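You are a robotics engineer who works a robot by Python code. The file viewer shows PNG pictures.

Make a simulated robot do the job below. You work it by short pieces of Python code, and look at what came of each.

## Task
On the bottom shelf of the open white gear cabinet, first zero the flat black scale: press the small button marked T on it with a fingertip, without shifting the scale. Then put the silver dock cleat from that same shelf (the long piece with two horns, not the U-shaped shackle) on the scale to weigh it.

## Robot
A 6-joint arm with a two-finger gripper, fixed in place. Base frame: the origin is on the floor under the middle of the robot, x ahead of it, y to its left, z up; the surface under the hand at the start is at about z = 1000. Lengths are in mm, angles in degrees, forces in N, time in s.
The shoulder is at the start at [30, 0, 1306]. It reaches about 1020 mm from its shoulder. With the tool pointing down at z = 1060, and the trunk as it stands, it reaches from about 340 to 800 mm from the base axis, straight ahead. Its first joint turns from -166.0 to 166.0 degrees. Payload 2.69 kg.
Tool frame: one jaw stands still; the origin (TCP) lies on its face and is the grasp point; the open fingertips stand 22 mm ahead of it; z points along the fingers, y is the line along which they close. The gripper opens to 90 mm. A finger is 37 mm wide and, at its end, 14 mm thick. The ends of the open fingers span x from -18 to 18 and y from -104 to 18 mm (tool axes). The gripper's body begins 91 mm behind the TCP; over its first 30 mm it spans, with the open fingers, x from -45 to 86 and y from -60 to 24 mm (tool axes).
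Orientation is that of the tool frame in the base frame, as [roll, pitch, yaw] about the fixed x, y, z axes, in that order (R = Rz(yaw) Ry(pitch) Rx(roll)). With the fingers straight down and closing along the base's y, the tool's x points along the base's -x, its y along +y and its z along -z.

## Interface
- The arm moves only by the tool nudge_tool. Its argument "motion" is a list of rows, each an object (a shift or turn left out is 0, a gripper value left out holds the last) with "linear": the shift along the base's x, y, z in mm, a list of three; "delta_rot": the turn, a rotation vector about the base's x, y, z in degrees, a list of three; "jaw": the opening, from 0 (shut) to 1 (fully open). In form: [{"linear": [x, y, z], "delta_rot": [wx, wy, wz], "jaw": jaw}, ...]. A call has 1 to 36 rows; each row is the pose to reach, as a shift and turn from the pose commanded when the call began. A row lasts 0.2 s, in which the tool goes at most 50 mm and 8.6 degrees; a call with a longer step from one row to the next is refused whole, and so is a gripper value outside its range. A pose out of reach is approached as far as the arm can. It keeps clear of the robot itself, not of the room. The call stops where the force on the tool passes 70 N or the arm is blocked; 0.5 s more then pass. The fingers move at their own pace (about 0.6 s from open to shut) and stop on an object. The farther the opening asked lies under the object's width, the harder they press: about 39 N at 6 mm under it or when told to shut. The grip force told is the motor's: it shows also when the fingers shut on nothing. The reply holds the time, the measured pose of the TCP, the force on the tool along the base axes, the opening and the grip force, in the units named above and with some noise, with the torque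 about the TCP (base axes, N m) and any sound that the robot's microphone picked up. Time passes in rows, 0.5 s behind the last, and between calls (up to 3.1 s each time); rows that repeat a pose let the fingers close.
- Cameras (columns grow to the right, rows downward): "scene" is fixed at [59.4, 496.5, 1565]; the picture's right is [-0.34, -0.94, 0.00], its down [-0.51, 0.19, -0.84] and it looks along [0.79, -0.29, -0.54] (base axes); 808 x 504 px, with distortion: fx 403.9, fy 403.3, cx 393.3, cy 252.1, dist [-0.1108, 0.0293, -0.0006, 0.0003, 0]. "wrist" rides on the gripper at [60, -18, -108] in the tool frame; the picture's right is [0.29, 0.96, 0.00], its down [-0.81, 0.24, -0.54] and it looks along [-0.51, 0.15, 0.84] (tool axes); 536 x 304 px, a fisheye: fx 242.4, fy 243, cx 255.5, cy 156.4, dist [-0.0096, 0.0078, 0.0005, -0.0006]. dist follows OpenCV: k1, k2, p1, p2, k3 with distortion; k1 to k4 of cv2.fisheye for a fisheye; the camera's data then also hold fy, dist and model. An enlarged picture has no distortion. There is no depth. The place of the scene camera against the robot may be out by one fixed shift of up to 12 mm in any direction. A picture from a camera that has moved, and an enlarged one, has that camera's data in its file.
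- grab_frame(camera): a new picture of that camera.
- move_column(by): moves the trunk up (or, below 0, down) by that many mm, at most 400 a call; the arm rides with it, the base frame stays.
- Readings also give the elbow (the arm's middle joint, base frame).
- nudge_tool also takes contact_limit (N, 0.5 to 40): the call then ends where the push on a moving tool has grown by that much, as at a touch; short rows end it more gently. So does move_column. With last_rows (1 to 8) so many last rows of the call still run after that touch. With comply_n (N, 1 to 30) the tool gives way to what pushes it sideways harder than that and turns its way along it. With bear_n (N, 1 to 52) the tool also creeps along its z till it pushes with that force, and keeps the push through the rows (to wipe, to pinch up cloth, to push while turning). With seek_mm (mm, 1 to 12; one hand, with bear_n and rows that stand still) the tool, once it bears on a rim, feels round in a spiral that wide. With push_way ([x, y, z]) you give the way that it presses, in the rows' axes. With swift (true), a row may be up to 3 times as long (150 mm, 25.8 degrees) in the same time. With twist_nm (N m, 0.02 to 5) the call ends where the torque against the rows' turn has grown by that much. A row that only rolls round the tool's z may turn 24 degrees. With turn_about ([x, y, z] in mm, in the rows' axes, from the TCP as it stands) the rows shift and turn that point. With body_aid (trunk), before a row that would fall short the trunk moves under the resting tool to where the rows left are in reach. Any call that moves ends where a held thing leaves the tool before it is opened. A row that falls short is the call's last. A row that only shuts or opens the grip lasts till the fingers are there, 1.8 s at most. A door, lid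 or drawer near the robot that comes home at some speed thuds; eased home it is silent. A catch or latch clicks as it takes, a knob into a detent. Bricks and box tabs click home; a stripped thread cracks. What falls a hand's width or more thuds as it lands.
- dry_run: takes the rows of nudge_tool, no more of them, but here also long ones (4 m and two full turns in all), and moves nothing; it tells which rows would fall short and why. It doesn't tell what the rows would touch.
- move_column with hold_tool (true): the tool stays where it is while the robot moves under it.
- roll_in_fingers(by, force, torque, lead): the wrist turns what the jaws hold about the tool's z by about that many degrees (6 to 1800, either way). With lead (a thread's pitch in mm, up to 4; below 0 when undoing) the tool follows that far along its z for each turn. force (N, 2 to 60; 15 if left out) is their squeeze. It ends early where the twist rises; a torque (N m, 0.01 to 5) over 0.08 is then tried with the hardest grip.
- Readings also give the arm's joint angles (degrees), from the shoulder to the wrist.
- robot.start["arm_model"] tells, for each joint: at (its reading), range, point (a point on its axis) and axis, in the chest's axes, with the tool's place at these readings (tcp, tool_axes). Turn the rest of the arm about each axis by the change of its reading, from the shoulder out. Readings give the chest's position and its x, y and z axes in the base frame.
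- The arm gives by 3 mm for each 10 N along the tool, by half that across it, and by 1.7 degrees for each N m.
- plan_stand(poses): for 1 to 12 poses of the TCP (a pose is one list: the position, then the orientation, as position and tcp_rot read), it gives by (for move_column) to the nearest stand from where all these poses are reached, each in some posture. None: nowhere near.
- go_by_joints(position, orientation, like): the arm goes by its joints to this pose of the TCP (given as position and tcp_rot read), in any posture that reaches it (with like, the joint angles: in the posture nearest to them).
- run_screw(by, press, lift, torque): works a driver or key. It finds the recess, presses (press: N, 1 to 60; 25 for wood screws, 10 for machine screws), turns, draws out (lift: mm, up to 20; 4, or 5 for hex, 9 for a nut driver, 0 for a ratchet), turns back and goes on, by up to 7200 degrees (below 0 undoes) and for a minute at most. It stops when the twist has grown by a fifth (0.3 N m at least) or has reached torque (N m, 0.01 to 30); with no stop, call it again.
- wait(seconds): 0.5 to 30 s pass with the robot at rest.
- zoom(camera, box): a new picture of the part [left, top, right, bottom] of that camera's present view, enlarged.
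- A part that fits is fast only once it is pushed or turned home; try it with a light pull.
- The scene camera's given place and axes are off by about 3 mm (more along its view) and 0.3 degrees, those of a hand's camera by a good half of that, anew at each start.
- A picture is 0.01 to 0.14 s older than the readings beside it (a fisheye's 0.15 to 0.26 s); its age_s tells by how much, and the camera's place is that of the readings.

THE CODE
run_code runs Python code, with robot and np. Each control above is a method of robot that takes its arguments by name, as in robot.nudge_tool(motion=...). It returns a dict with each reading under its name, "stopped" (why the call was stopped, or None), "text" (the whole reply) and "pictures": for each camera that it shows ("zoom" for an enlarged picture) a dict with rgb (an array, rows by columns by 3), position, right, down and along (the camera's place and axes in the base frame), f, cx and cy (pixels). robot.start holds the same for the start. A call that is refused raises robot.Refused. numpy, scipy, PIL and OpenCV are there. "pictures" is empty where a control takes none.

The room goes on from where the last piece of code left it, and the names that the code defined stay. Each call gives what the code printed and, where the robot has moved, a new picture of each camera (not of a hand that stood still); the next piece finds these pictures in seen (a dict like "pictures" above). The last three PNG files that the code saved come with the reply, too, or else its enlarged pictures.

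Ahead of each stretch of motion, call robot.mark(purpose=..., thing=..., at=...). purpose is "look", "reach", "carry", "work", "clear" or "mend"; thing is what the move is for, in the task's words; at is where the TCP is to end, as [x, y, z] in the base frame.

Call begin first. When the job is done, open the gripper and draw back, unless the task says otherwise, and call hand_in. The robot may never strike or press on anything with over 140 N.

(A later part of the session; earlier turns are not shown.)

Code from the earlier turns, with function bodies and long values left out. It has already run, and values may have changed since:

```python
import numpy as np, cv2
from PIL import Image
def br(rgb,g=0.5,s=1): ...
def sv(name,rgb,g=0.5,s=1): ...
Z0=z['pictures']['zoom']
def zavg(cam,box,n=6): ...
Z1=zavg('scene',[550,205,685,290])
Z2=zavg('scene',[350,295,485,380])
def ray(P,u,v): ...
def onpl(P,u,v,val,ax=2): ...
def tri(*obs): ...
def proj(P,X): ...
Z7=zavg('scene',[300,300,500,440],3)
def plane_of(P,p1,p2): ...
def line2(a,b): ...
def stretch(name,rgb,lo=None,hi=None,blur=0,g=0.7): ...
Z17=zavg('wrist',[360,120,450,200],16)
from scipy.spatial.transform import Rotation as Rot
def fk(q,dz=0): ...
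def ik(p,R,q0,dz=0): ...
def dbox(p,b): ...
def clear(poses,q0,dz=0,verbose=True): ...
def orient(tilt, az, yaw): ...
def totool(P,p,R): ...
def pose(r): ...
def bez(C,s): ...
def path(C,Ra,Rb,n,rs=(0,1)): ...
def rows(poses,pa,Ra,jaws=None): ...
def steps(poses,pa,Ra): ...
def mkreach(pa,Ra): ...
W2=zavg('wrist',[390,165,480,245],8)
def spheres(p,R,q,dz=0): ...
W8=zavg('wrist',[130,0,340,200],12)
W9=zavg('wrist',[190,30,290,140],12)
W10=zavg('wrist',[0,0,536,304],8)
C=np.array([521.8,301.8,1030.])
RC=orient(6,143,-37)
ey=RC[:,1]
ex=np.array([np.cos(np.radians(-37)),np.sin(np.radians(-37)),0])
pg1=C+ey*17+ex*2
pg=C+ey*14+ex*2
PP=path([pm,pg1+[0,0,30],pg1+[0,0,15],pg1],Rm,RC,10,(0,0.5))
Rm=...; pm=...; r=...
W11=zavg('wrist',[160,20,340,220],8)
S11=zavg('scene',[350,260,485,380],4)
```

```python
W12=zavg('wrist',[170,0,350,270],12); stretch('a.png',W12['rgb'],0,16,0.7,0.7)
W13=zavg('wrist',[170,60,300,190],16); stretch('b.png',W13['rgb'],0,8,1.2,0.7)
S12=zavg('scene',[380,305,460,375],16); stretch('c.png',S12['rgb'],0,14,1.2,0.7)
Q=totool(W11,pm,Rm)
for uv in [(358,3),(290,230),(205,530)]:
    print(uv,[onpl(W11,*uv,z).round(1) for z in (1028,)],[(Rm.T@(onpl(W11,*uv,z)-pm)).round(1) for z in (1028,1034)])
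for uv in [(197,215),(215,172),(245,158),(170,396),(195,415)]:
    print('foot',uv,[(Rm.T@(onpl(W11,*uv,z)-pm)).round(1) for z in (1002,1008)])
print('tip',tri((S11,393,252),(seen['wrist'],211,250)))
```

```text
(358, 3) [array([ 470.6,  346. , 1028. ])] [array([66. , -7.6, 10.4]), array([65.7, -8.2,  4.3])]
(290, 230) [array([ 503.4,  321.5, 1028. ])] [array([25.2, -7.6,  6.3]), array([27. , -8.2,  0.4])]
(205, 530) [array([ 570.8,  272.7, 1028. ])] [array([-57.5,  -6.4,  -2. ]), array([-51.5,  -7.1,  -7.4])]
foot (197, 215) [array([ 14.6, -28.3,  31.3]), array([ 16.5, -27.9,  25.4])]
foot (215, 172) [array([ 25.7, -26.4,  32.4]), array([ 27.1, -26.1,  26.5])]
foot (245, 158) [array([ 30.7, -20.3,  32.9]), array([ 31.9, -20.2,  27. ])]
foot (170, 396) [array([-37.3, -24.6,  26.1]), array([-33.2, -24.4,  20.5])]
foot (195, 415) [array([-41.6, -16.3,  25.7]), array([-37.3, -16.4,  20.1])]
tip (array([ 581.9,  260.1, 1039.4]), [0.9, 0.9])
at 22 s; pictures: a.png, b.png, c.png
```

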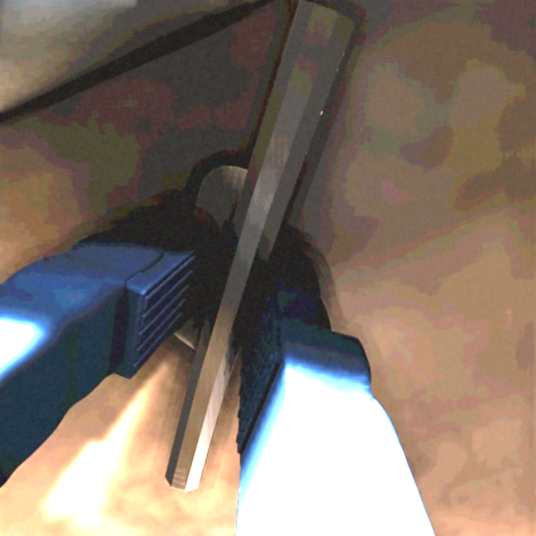

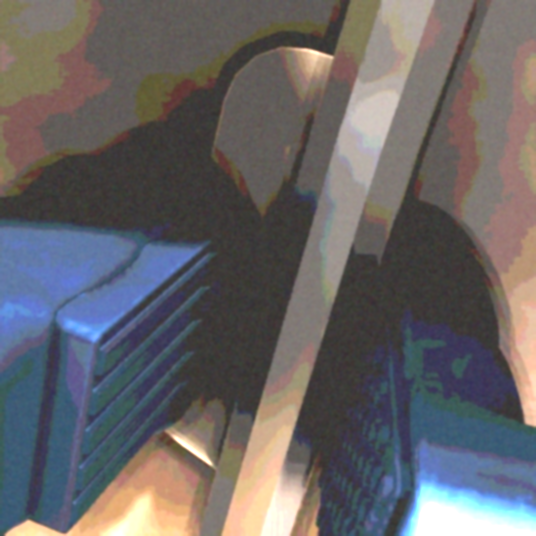

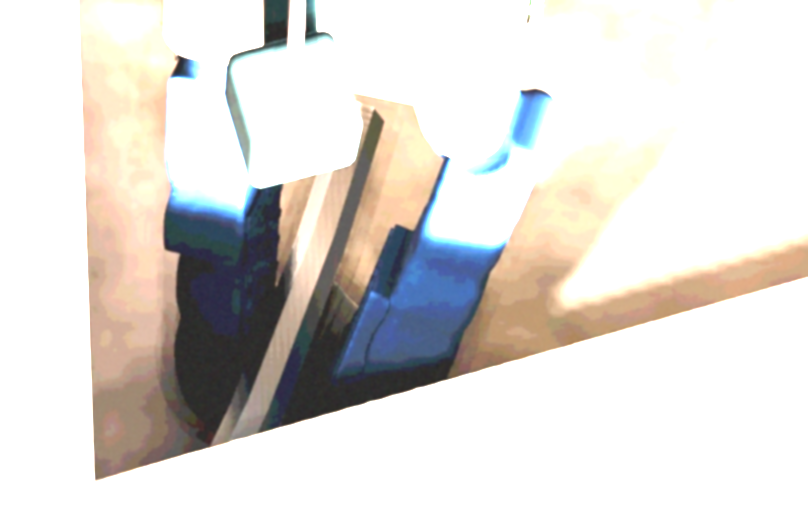

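```python
foot=np.array([521.5,301.6,1003.]); ft=Rm.T@(foot-pm); print(ft)
ey=Rm[:,1]; up=np.array([0,0,1.]); u=np.cos(np.radians(12))*up+np.sin(np.radians(12))*ey; u/=np.linalg.norm(u)
ax=np.cross(u,up); Rlev=Rot.from_rotvec(ax/np.linalg.norm(ax)*np.arcsin(np.linalg.norm(ax))).as_matrix()@Rm
ut=Rm.T@u
horn=[Rm.T@(np.array(h)-pm) for h in ([465,351,1035.],[585,261,1035.])]
q2=np.array(r['joint angles'])
tgt=np.array([674,-314,1016.])
def carry(dy):
    RP=Rot.from_euler('z',dy,degrees=True).as_matrix()@Rlev; pP=tgt-RP@ft
    A=path([pm,pm+[3,-2,52],pm+[40,-40,50],[590,0,1085],[640,-250,1085],pP+[0,0,22]],Rm,RP,30,(0.12,0.92))
    return RP,pP,A
for dy in (0,-40,-74):
    RP,pP,A=carry(dy); print(dy,pP.round(1),steps(A,pm,Rm)); qq=clear(A,q2,-120); clear([(pP,RP)],qq,-120)
    print(' horn x min',min((p+R@horn[0])[0] for p,R in A).round(1),'foot',[tuple((p+R@ft).round(0).astype(int).tolist()) for p,R in A[:5]+A[12:30:3]])
```

```text
[ -3.49945287 -12.89150189  28.52670694]
0 [ 677.4 -308.4 1046.8] (np.float64(30.2), np.float64(0.7))
{'lip': (18, 'mov', 0), 'stile': (27, 'cam', 0), 'door': (20, 'fore', 29), 'wall': (46, 'white', 0), 'upper': (8, 'fore', 18), 'jug': (33, 'white', 29)} q end [30. 57.  0. 50. 13. 78.  3.]
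{'lip': (140, 'cam', 0), 'stile': (506, 'elbow', 0), 'door': (20, 'fore', 0), 'wall': (571, 'elbow', 0), 'upper': (50, 'elbow', 0), 'jug': (33, 'white', 0)} q end [30. 58.  0. 51. 13. 75.  3.]
 horn x min 466.0 foot [(522, 301, 1012), (525, 297, 1022), (529, 288, 1031), (534, 274, 1037), (539, 258, 1042), (581, 61, 1052), (598, -27, 1052), (615, -113, 1051), (633, -189, 1049), (650, -252, 1046), (665, -296, 1041)]
-40 [ 680.2 -311.9 1046.8] (np.float64(30.4), np.float64(2.4))
{'lip': (18, 'mov', 0), 'stile': (27, 'cam', 0), 'door': (20, 'fore', 29), 'wall': (46, 'white', 0), 'upper': (13, 'fore', 15), 'jug': (46, 'white', 29)} q end [30. 51.  0. 63. 14. 62. 40.]
{'lip': (139, 'mov', 0), 'stile': (498, 'elbow', 0), 'door': (20, 'fore', 0), 'wall': (563, 'elbow', 0), 'upper': (40, 'elbow', 0), 'jug': (46, 'white', 0)} q end [30. 52.  0. 64. 15. 60. 40.]
 horn x min 466.0 foot [(522, 301, 1012), (525, 297, 1022), (529, 288, 1031), (534, 274, 1037), (540, 257, 1042), (580, 61, 1052), (597, -27, 1052), (614, -113, 1051), (631, -190, 1049), (649, -252, 1046), (665, -296, 1041)]
-74 [ 680.3 -315.7 1046.8] (np.float64(30.5), np.float64(4.3))
{'lip': (18, 'mov', 0), 'stile': (27, 'cam', 0), 'door': (34, 'fore', 29), 'wall': (46, 'white', 0), 'upper': (16, 'fore', 16), 'jug': (66, 'white', 29)} q end [28. 47.  0. 70.  9. 52. 77.]
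{'lip': (139, 'mov', 0), 'stile': (486, 'elbow', 0), 'door': (34, 'fore', 0), 'wall': (551, 'elbow', 0), 'upper': (37, 'elbow', 0), 'jug': (66, 'white', 0)} q end [28. 48.  0. 71. 10. 50. 76.]
 horn x min 466.0 foot [(522, 301, 1012), (525, 297, 1022), (530, 287, 1031), (535, 274, 1037), (540, 257, 1042), (579, 61, 1052), (595, -27, 1052), (613, -112, 1051), (631, -189, 1049), (649, -252, 1046), (665, -296, 1041)]
at 22 s; pictures: none, as the robot has not moved
```

```python
RP,pP,A=carry(-74)
M=rows(A,pm,Rm)
d=robot.dry_run(motion=M)['text']; print(d)
if 'every row' in d:
    robot.mark(purpose='carry',thing='silver dock cleat',at=[float(x) for x in pP])
    r=robot.nudge_tool(motion=M+[M[-1],M[-1]][:0]); print(r['text'])
    pm,Rm=pose(r)
    W14=zavg('wrist',[170,0,350,270],10); stretch('a.png',W14['rgb'],0,30,0.7,0.6)
    S14=zavg('scene',[550,195,685,285],10); sv('b.png',S14['rgb'],0.4)
```

```text
every row is in reach
t: 29.6
position: [683.2, -315.1, 1064.8]
tcp_rot: [167.6, -5.7, 70.5]
wrist_force: [-0.6, 0.8, -2.3]
ft_torque: [0.0, -0.02, 0.02]
gripper_width: 18.0
grasp_force: 38.6
joint angles: [28.2, 46.6, 0.0, 70.5, 9.5, 51.5, 76.7]
elbow: [312.5, -152.9, 1437.8]
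joints allow a turn about the tool's z of: [90.0, -250.0]
trunk travel left (down, up): [-254.0, 286.0]
chest position: [4.7, -0.5, 1185.1]
chest axes: [[1.0, 0.0, -0.0037], [0.0, 1.0, 0.0017], [0.0037, -0.0017, 1.0]]
at 30 s; pictures: scene, wrist, a.png, b.png
```

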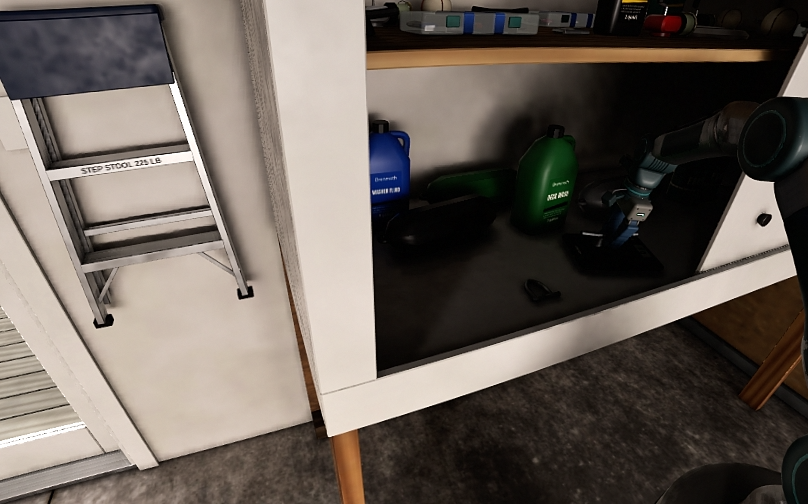

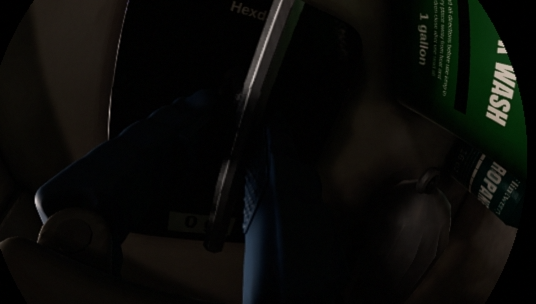

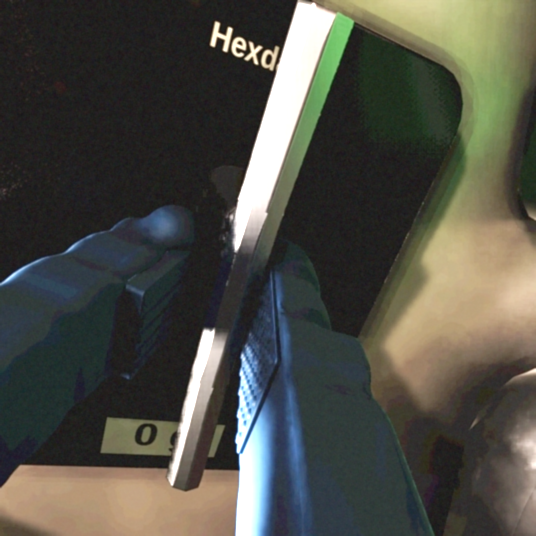

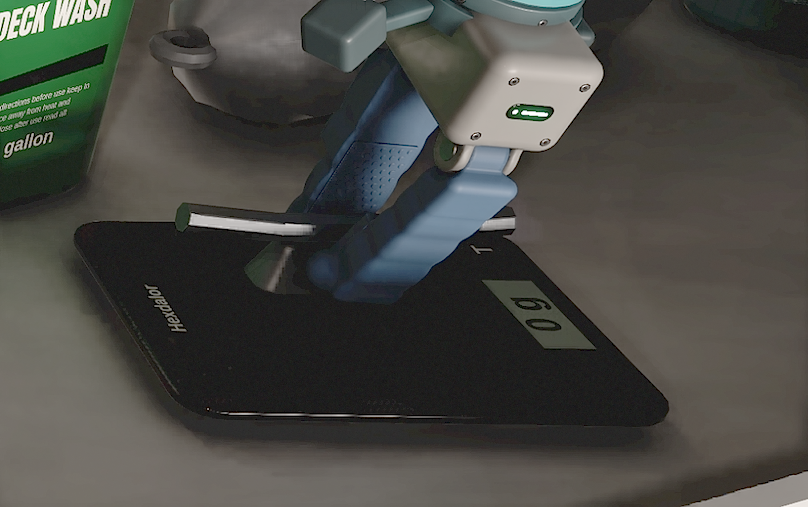

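```python
Wn=seen['wrist']
tl=lambda X:(Rm.T@(np.array(X)-pm)).round(1)
b=tri((W14,168,228),(S14,323,267)); print('bump',b,tl(b[0]))
pv=tri((Wn,72,236),(S14,447,152)); print('pivot',pv,tl(pv[0]))
h=tri((W14,325,12),(S14,183,212)); print('horn',h,tl(h[0]))
h=tri((W14,184,488),(S14,513,214)); print('horn2',h,tl(h[0]))
f=tri((W14,228,167),(S14,255,283)); print('foot end',f,tl(f[0]))
S15=zavg('scene',[585,222,640,257],12); sv('a.png',S15['rgb'],0.35)
Qs=totool(S14,pm,Rm)
print([onpl(Qs,*uv,x,0).round(1) for uv,x in [((335,298),15),((395,302),-15),((310,270),18),((400,296),-18)]])
print('ut',Rm.T@up)
```

```text
bump (array([ 661. , -292.5, 1051.5]), [1.1, 1.1]) [ 12.5 -30.9   8.2]
pivot (array([ 622.9, -292.1, 1132.2]), [1.9, 1.9]) [  8.2 -48.6 -79.2]
horn (array([ 703.3, -244.7, 1066.7]), [0.6, 0.6]) [72.9 -5.6  4.3]
horn2 (array([ 649.2, -386.9, 1068.2]), [1.4, 1.4]) [-78.3  -5.5 -12.7]
foot end (array([ 683.8, -281. , 1031.8]), [0.7, 0.7]) [ 28.9 -18.3  32.9]
[array([ 15. , -50.2,   9.3]), array([-15. , -47.9,  10.8]), array([ 18. , -30.1,  11.5]), array([-18. , -44.9,   9.6])]
ut [ 0.09931975  0.21367358 -0.97184319]
at 30 s; pictures: a.png
```

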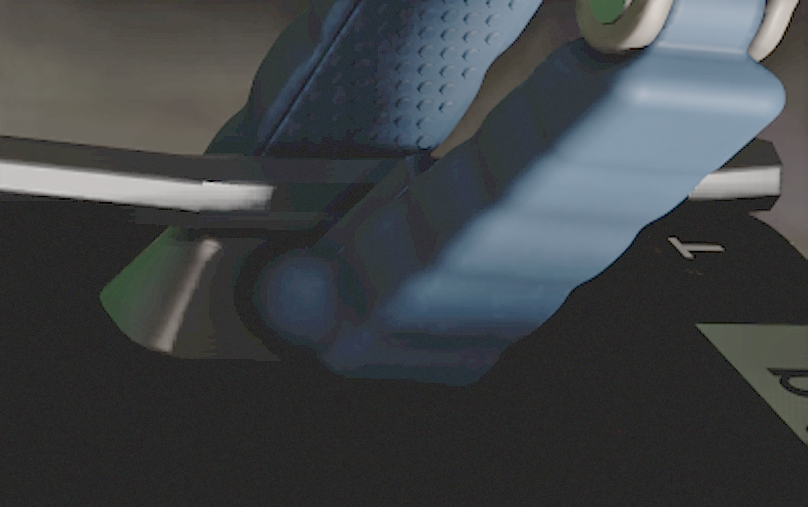

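```python
robot.mark(purpose='carry',thing='silver dock cleat',at=[float(x) for x in pm+[0,0,-16]])
zs=[-2.5,-6,-9,-11,-12.2]+[-12.2-0.7*(i+1) for i in range(16)]
r=robot.nudge_tool(motion=[{'linear':[0,0,z]} for z in zs],contact_limit=3); print(r['text'])
pm,Rm=pose(r)
S16=zavg('scene',[570,210,675,280],10); sv('a.png',S16['rgb'],0.38)
```

```text
t: 32.9
position: [680.1, -317.0, 1048.4]
tcp_rot: [167.7, -5.7, 70.5]
wrist_force: [0.6, -0.6, 0.1]
ft_torque: [-0.05, 0.04, -0.05]
gripper_width: 18.0
grasp_force: 39.0
joint angles: [28.4, 47.3, 0.0, 71.8, 9.7, 49.7, 76.2]
elbow: [318.6, -153.4, 1432.6]
joints allow a turn about the tool's z of: [90.0, -240.0]
trunk travel left (down, up): [-254.0, 286.0]
chest position: [4.6, -0.5, 1185.0]
chest axes: [[1.0, 0.0, -0.0036], [0.0, 1.0, 0.0017], [0.0036, -0.0017, 1.0]]
stopped in row 14: the force on the tool changed by as much as was asked; the commanded pose now lies on the row's line, as far along as the tool got
at 33 s; pictures: scene, wrist, a.png
```

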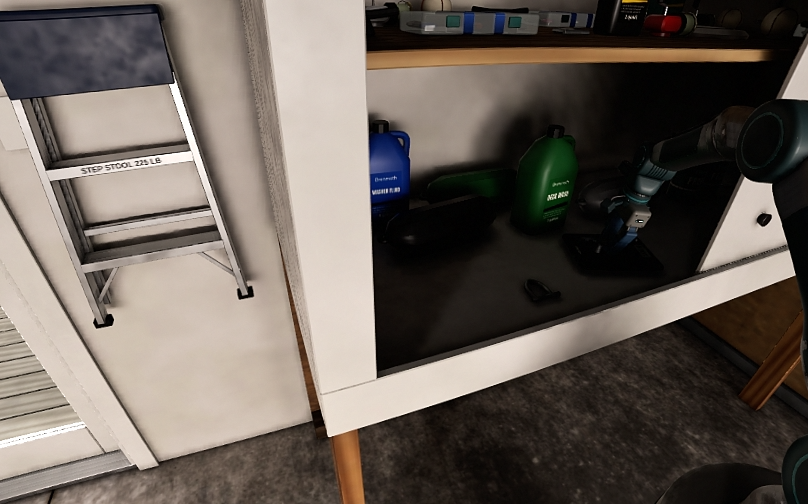

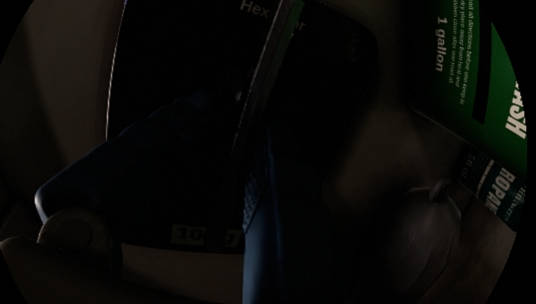

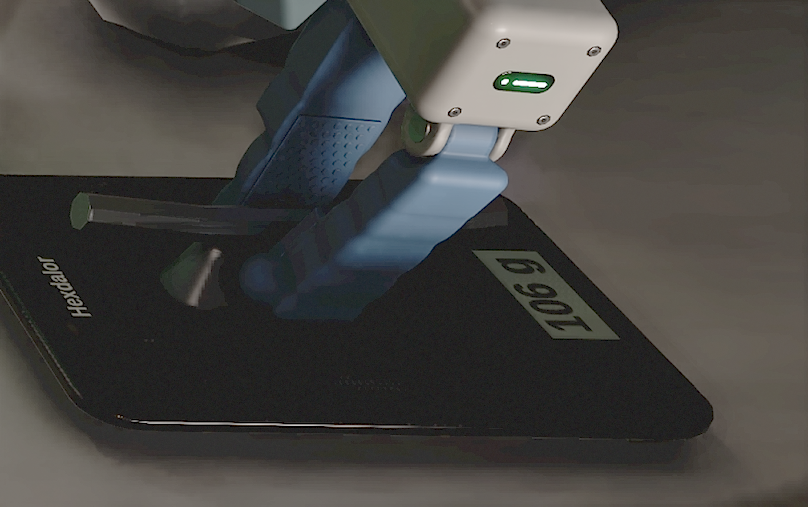

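```python
eh=Rm[:,1].copy(); eh[2]=0; eh/=np.linalg.norm(eh)
rel=[(pm+d,Rm) for d in (np.zeros(3),eh*1.5+[0,0,2],eh*2.5+[0,0,8],eh*2.5+[0,0,19],eh*2+[0,0,34])]
end=np.array([490,-150,1165.])
ss=np.linspace(0,1,400); Cc=[rel[-1][0],rel[-1][0]+[0,0,45],[590,-235,1125],end]
Pq=np.array([bez(Cc,s) for s in ss]); L=np.r_[0,np.cumsum(np.linalg.norm(np.diff(Pq,axis=0),axis=1))]
w=np.array([18,22,27,32,35,35,35,32,27,20,12,5.]); e=np.cumsum(w)/w.sum()*L[-1]
back=[(np.array([np.interp(x,L,Pq[:,k]) for k in range(3)]),Rm) for x in e]
A=rel+back; jaws=[0.32,0.32,0.34,0.4,0.5]+[min(1,0.5+0.1*(i+1)) for i in range(len(back))]
print(steps(A,pm,Rm),[tuple(p.round(0).tolist()) for p,_ in A[4:10]]); clear(A,np.array(r['joint angles']),-120)
M=rows(A,pm,Rm,jaws); d=robot.dry_run(motion=M)['text']; print(d)
if 'every row' in d:
    robot.mark(purpose='clear',thing='silver dock cleat',at=[float(x) for x in end])
    r=robot.nudge_tool(motion=M); print(r['text'])
    pm,Rm=pose(r)
    S17=zavg('scene',[550,205,685,290],8); sv('a.png',S17['rgb'],0.4)
    W17=zavg('wrist',[150,120,400,304],6); sv('b.png',W17['rgb'],0.4)
```

```text
(np.float64(32.2), np.float64(0.0)) [(682.0, -318.0, 1082.0), (678.0, -314.0, 1098.0), (665.0, -303.0, 1109.0), (648.0, -287.0, 1118.0), (626.0, -268.0, 1125.0), (603.0, -247.0, 1131.0)]
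{'lip': (31, 'mov', 13), 'stile': (436, 'cam', 16), 'door': (33, 'fore', 2), 'wall': (499, 'elbow', 16), 'upper': (6, 'fore', 7), 'jug': (65, 'white', 4)} q end [ 21.   9.   0. 116.   9.  43.  84.]
every row is in reach
t: 37.1
position: [490.0, -148.7, 1166.2]
tcp_rot: [167.8, -5.8, 70.4]
wrist_force: [0.3, -0.9, -0.1]
ft_torque: [0.0, -0.04, -0.01]
gripper_width: 89.6
grasp_force: 0.1
joint angles: [20.7, 8.6, 0.0, 116.1, 8.6, 43.4, 83.8]
elbow: [123.6, -35.3, 1581.5]
joints allow a turn about the tool's z of: [90.0, -250.0]
trunk travel left (down, up): [-254.0, 286.0]
chest position: [1.9, -0.4, 1185.6]
chest axes: [[1.0, 0.0, -0.0021], [0.0, 1.0, 0.0006], [0.0021, -0.0006, 1.0]]
at 37 s; pictures: scene, wrist, a.png, b.png
```

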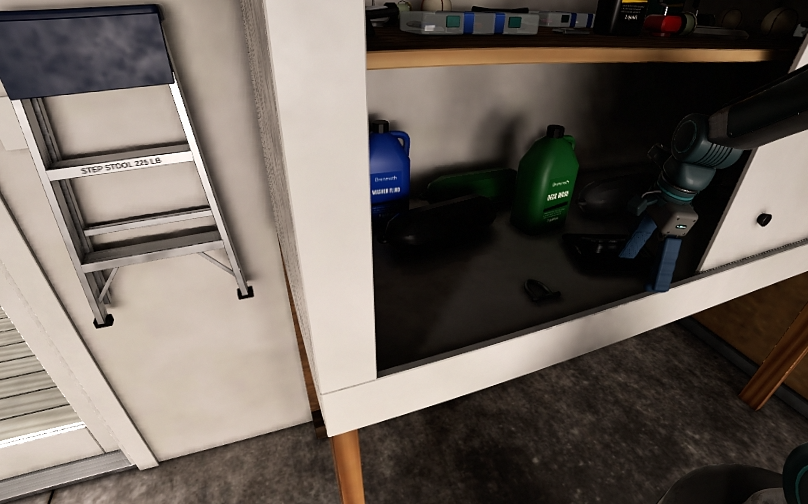

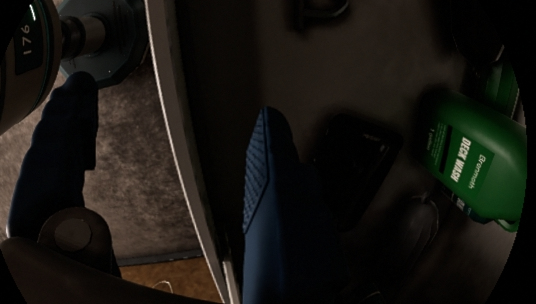

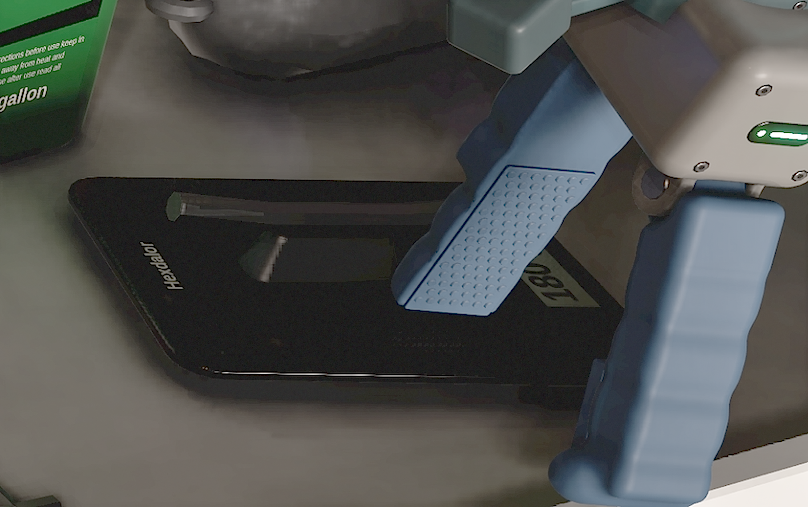

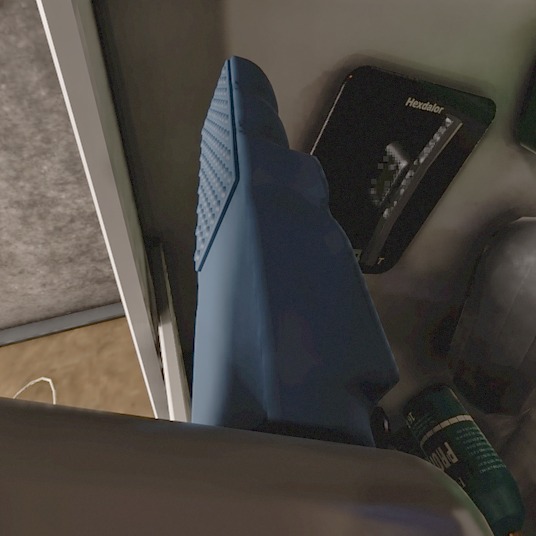

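```python
E=zavg('scene',[360,130,740,390],3)
Image.fromarray(np.vstack([br(Z0['rgb'],0.45),br(E['rgb'],0.45)])).save('a.png')
D=zavg('scene',[615,225,665,265],10); sv('b.png',D['rgb'],0.4)
a=cv2.cvtColor(br(Z1['rgb'],0.4),cv2.COLOR_RGB2GRAY); b=cv2.cvtColor(br(S17['rgb'],0.4),cv2.COLOR_RGB2GRAY)
res=cv2.matchTemplate(b[225:310,120:205],a[237:298,135:190],cv2.TM_CCOEFF_NORMED); _,mx,_,loc=cv2.minMaxLoc(res)
print('logo shift px',loc[0]-15,loc[1]-12,round(mx,2))
```

```text
logo shift px 0 0 0.99
at 37 s; pictures: a.png, b.png
```

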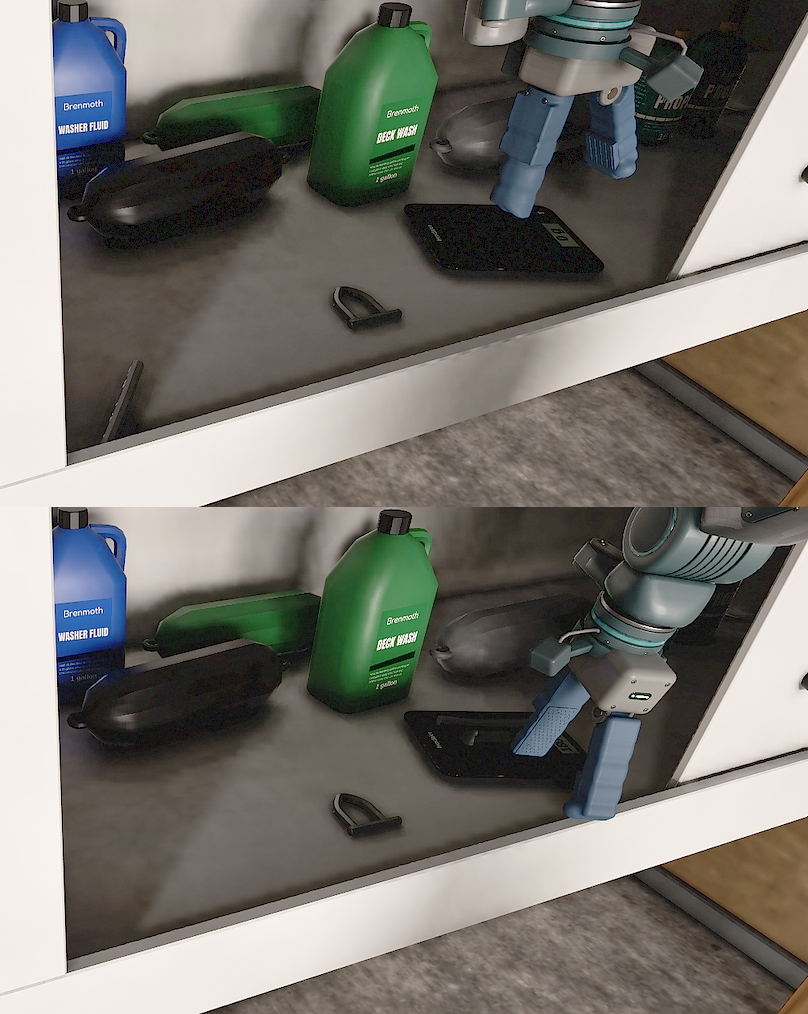

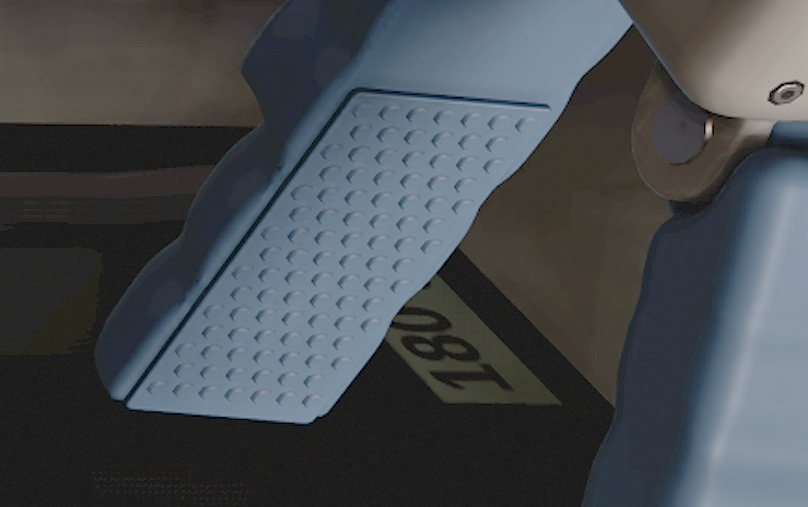

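Request:
hand_in()

```text
Handed in.
```

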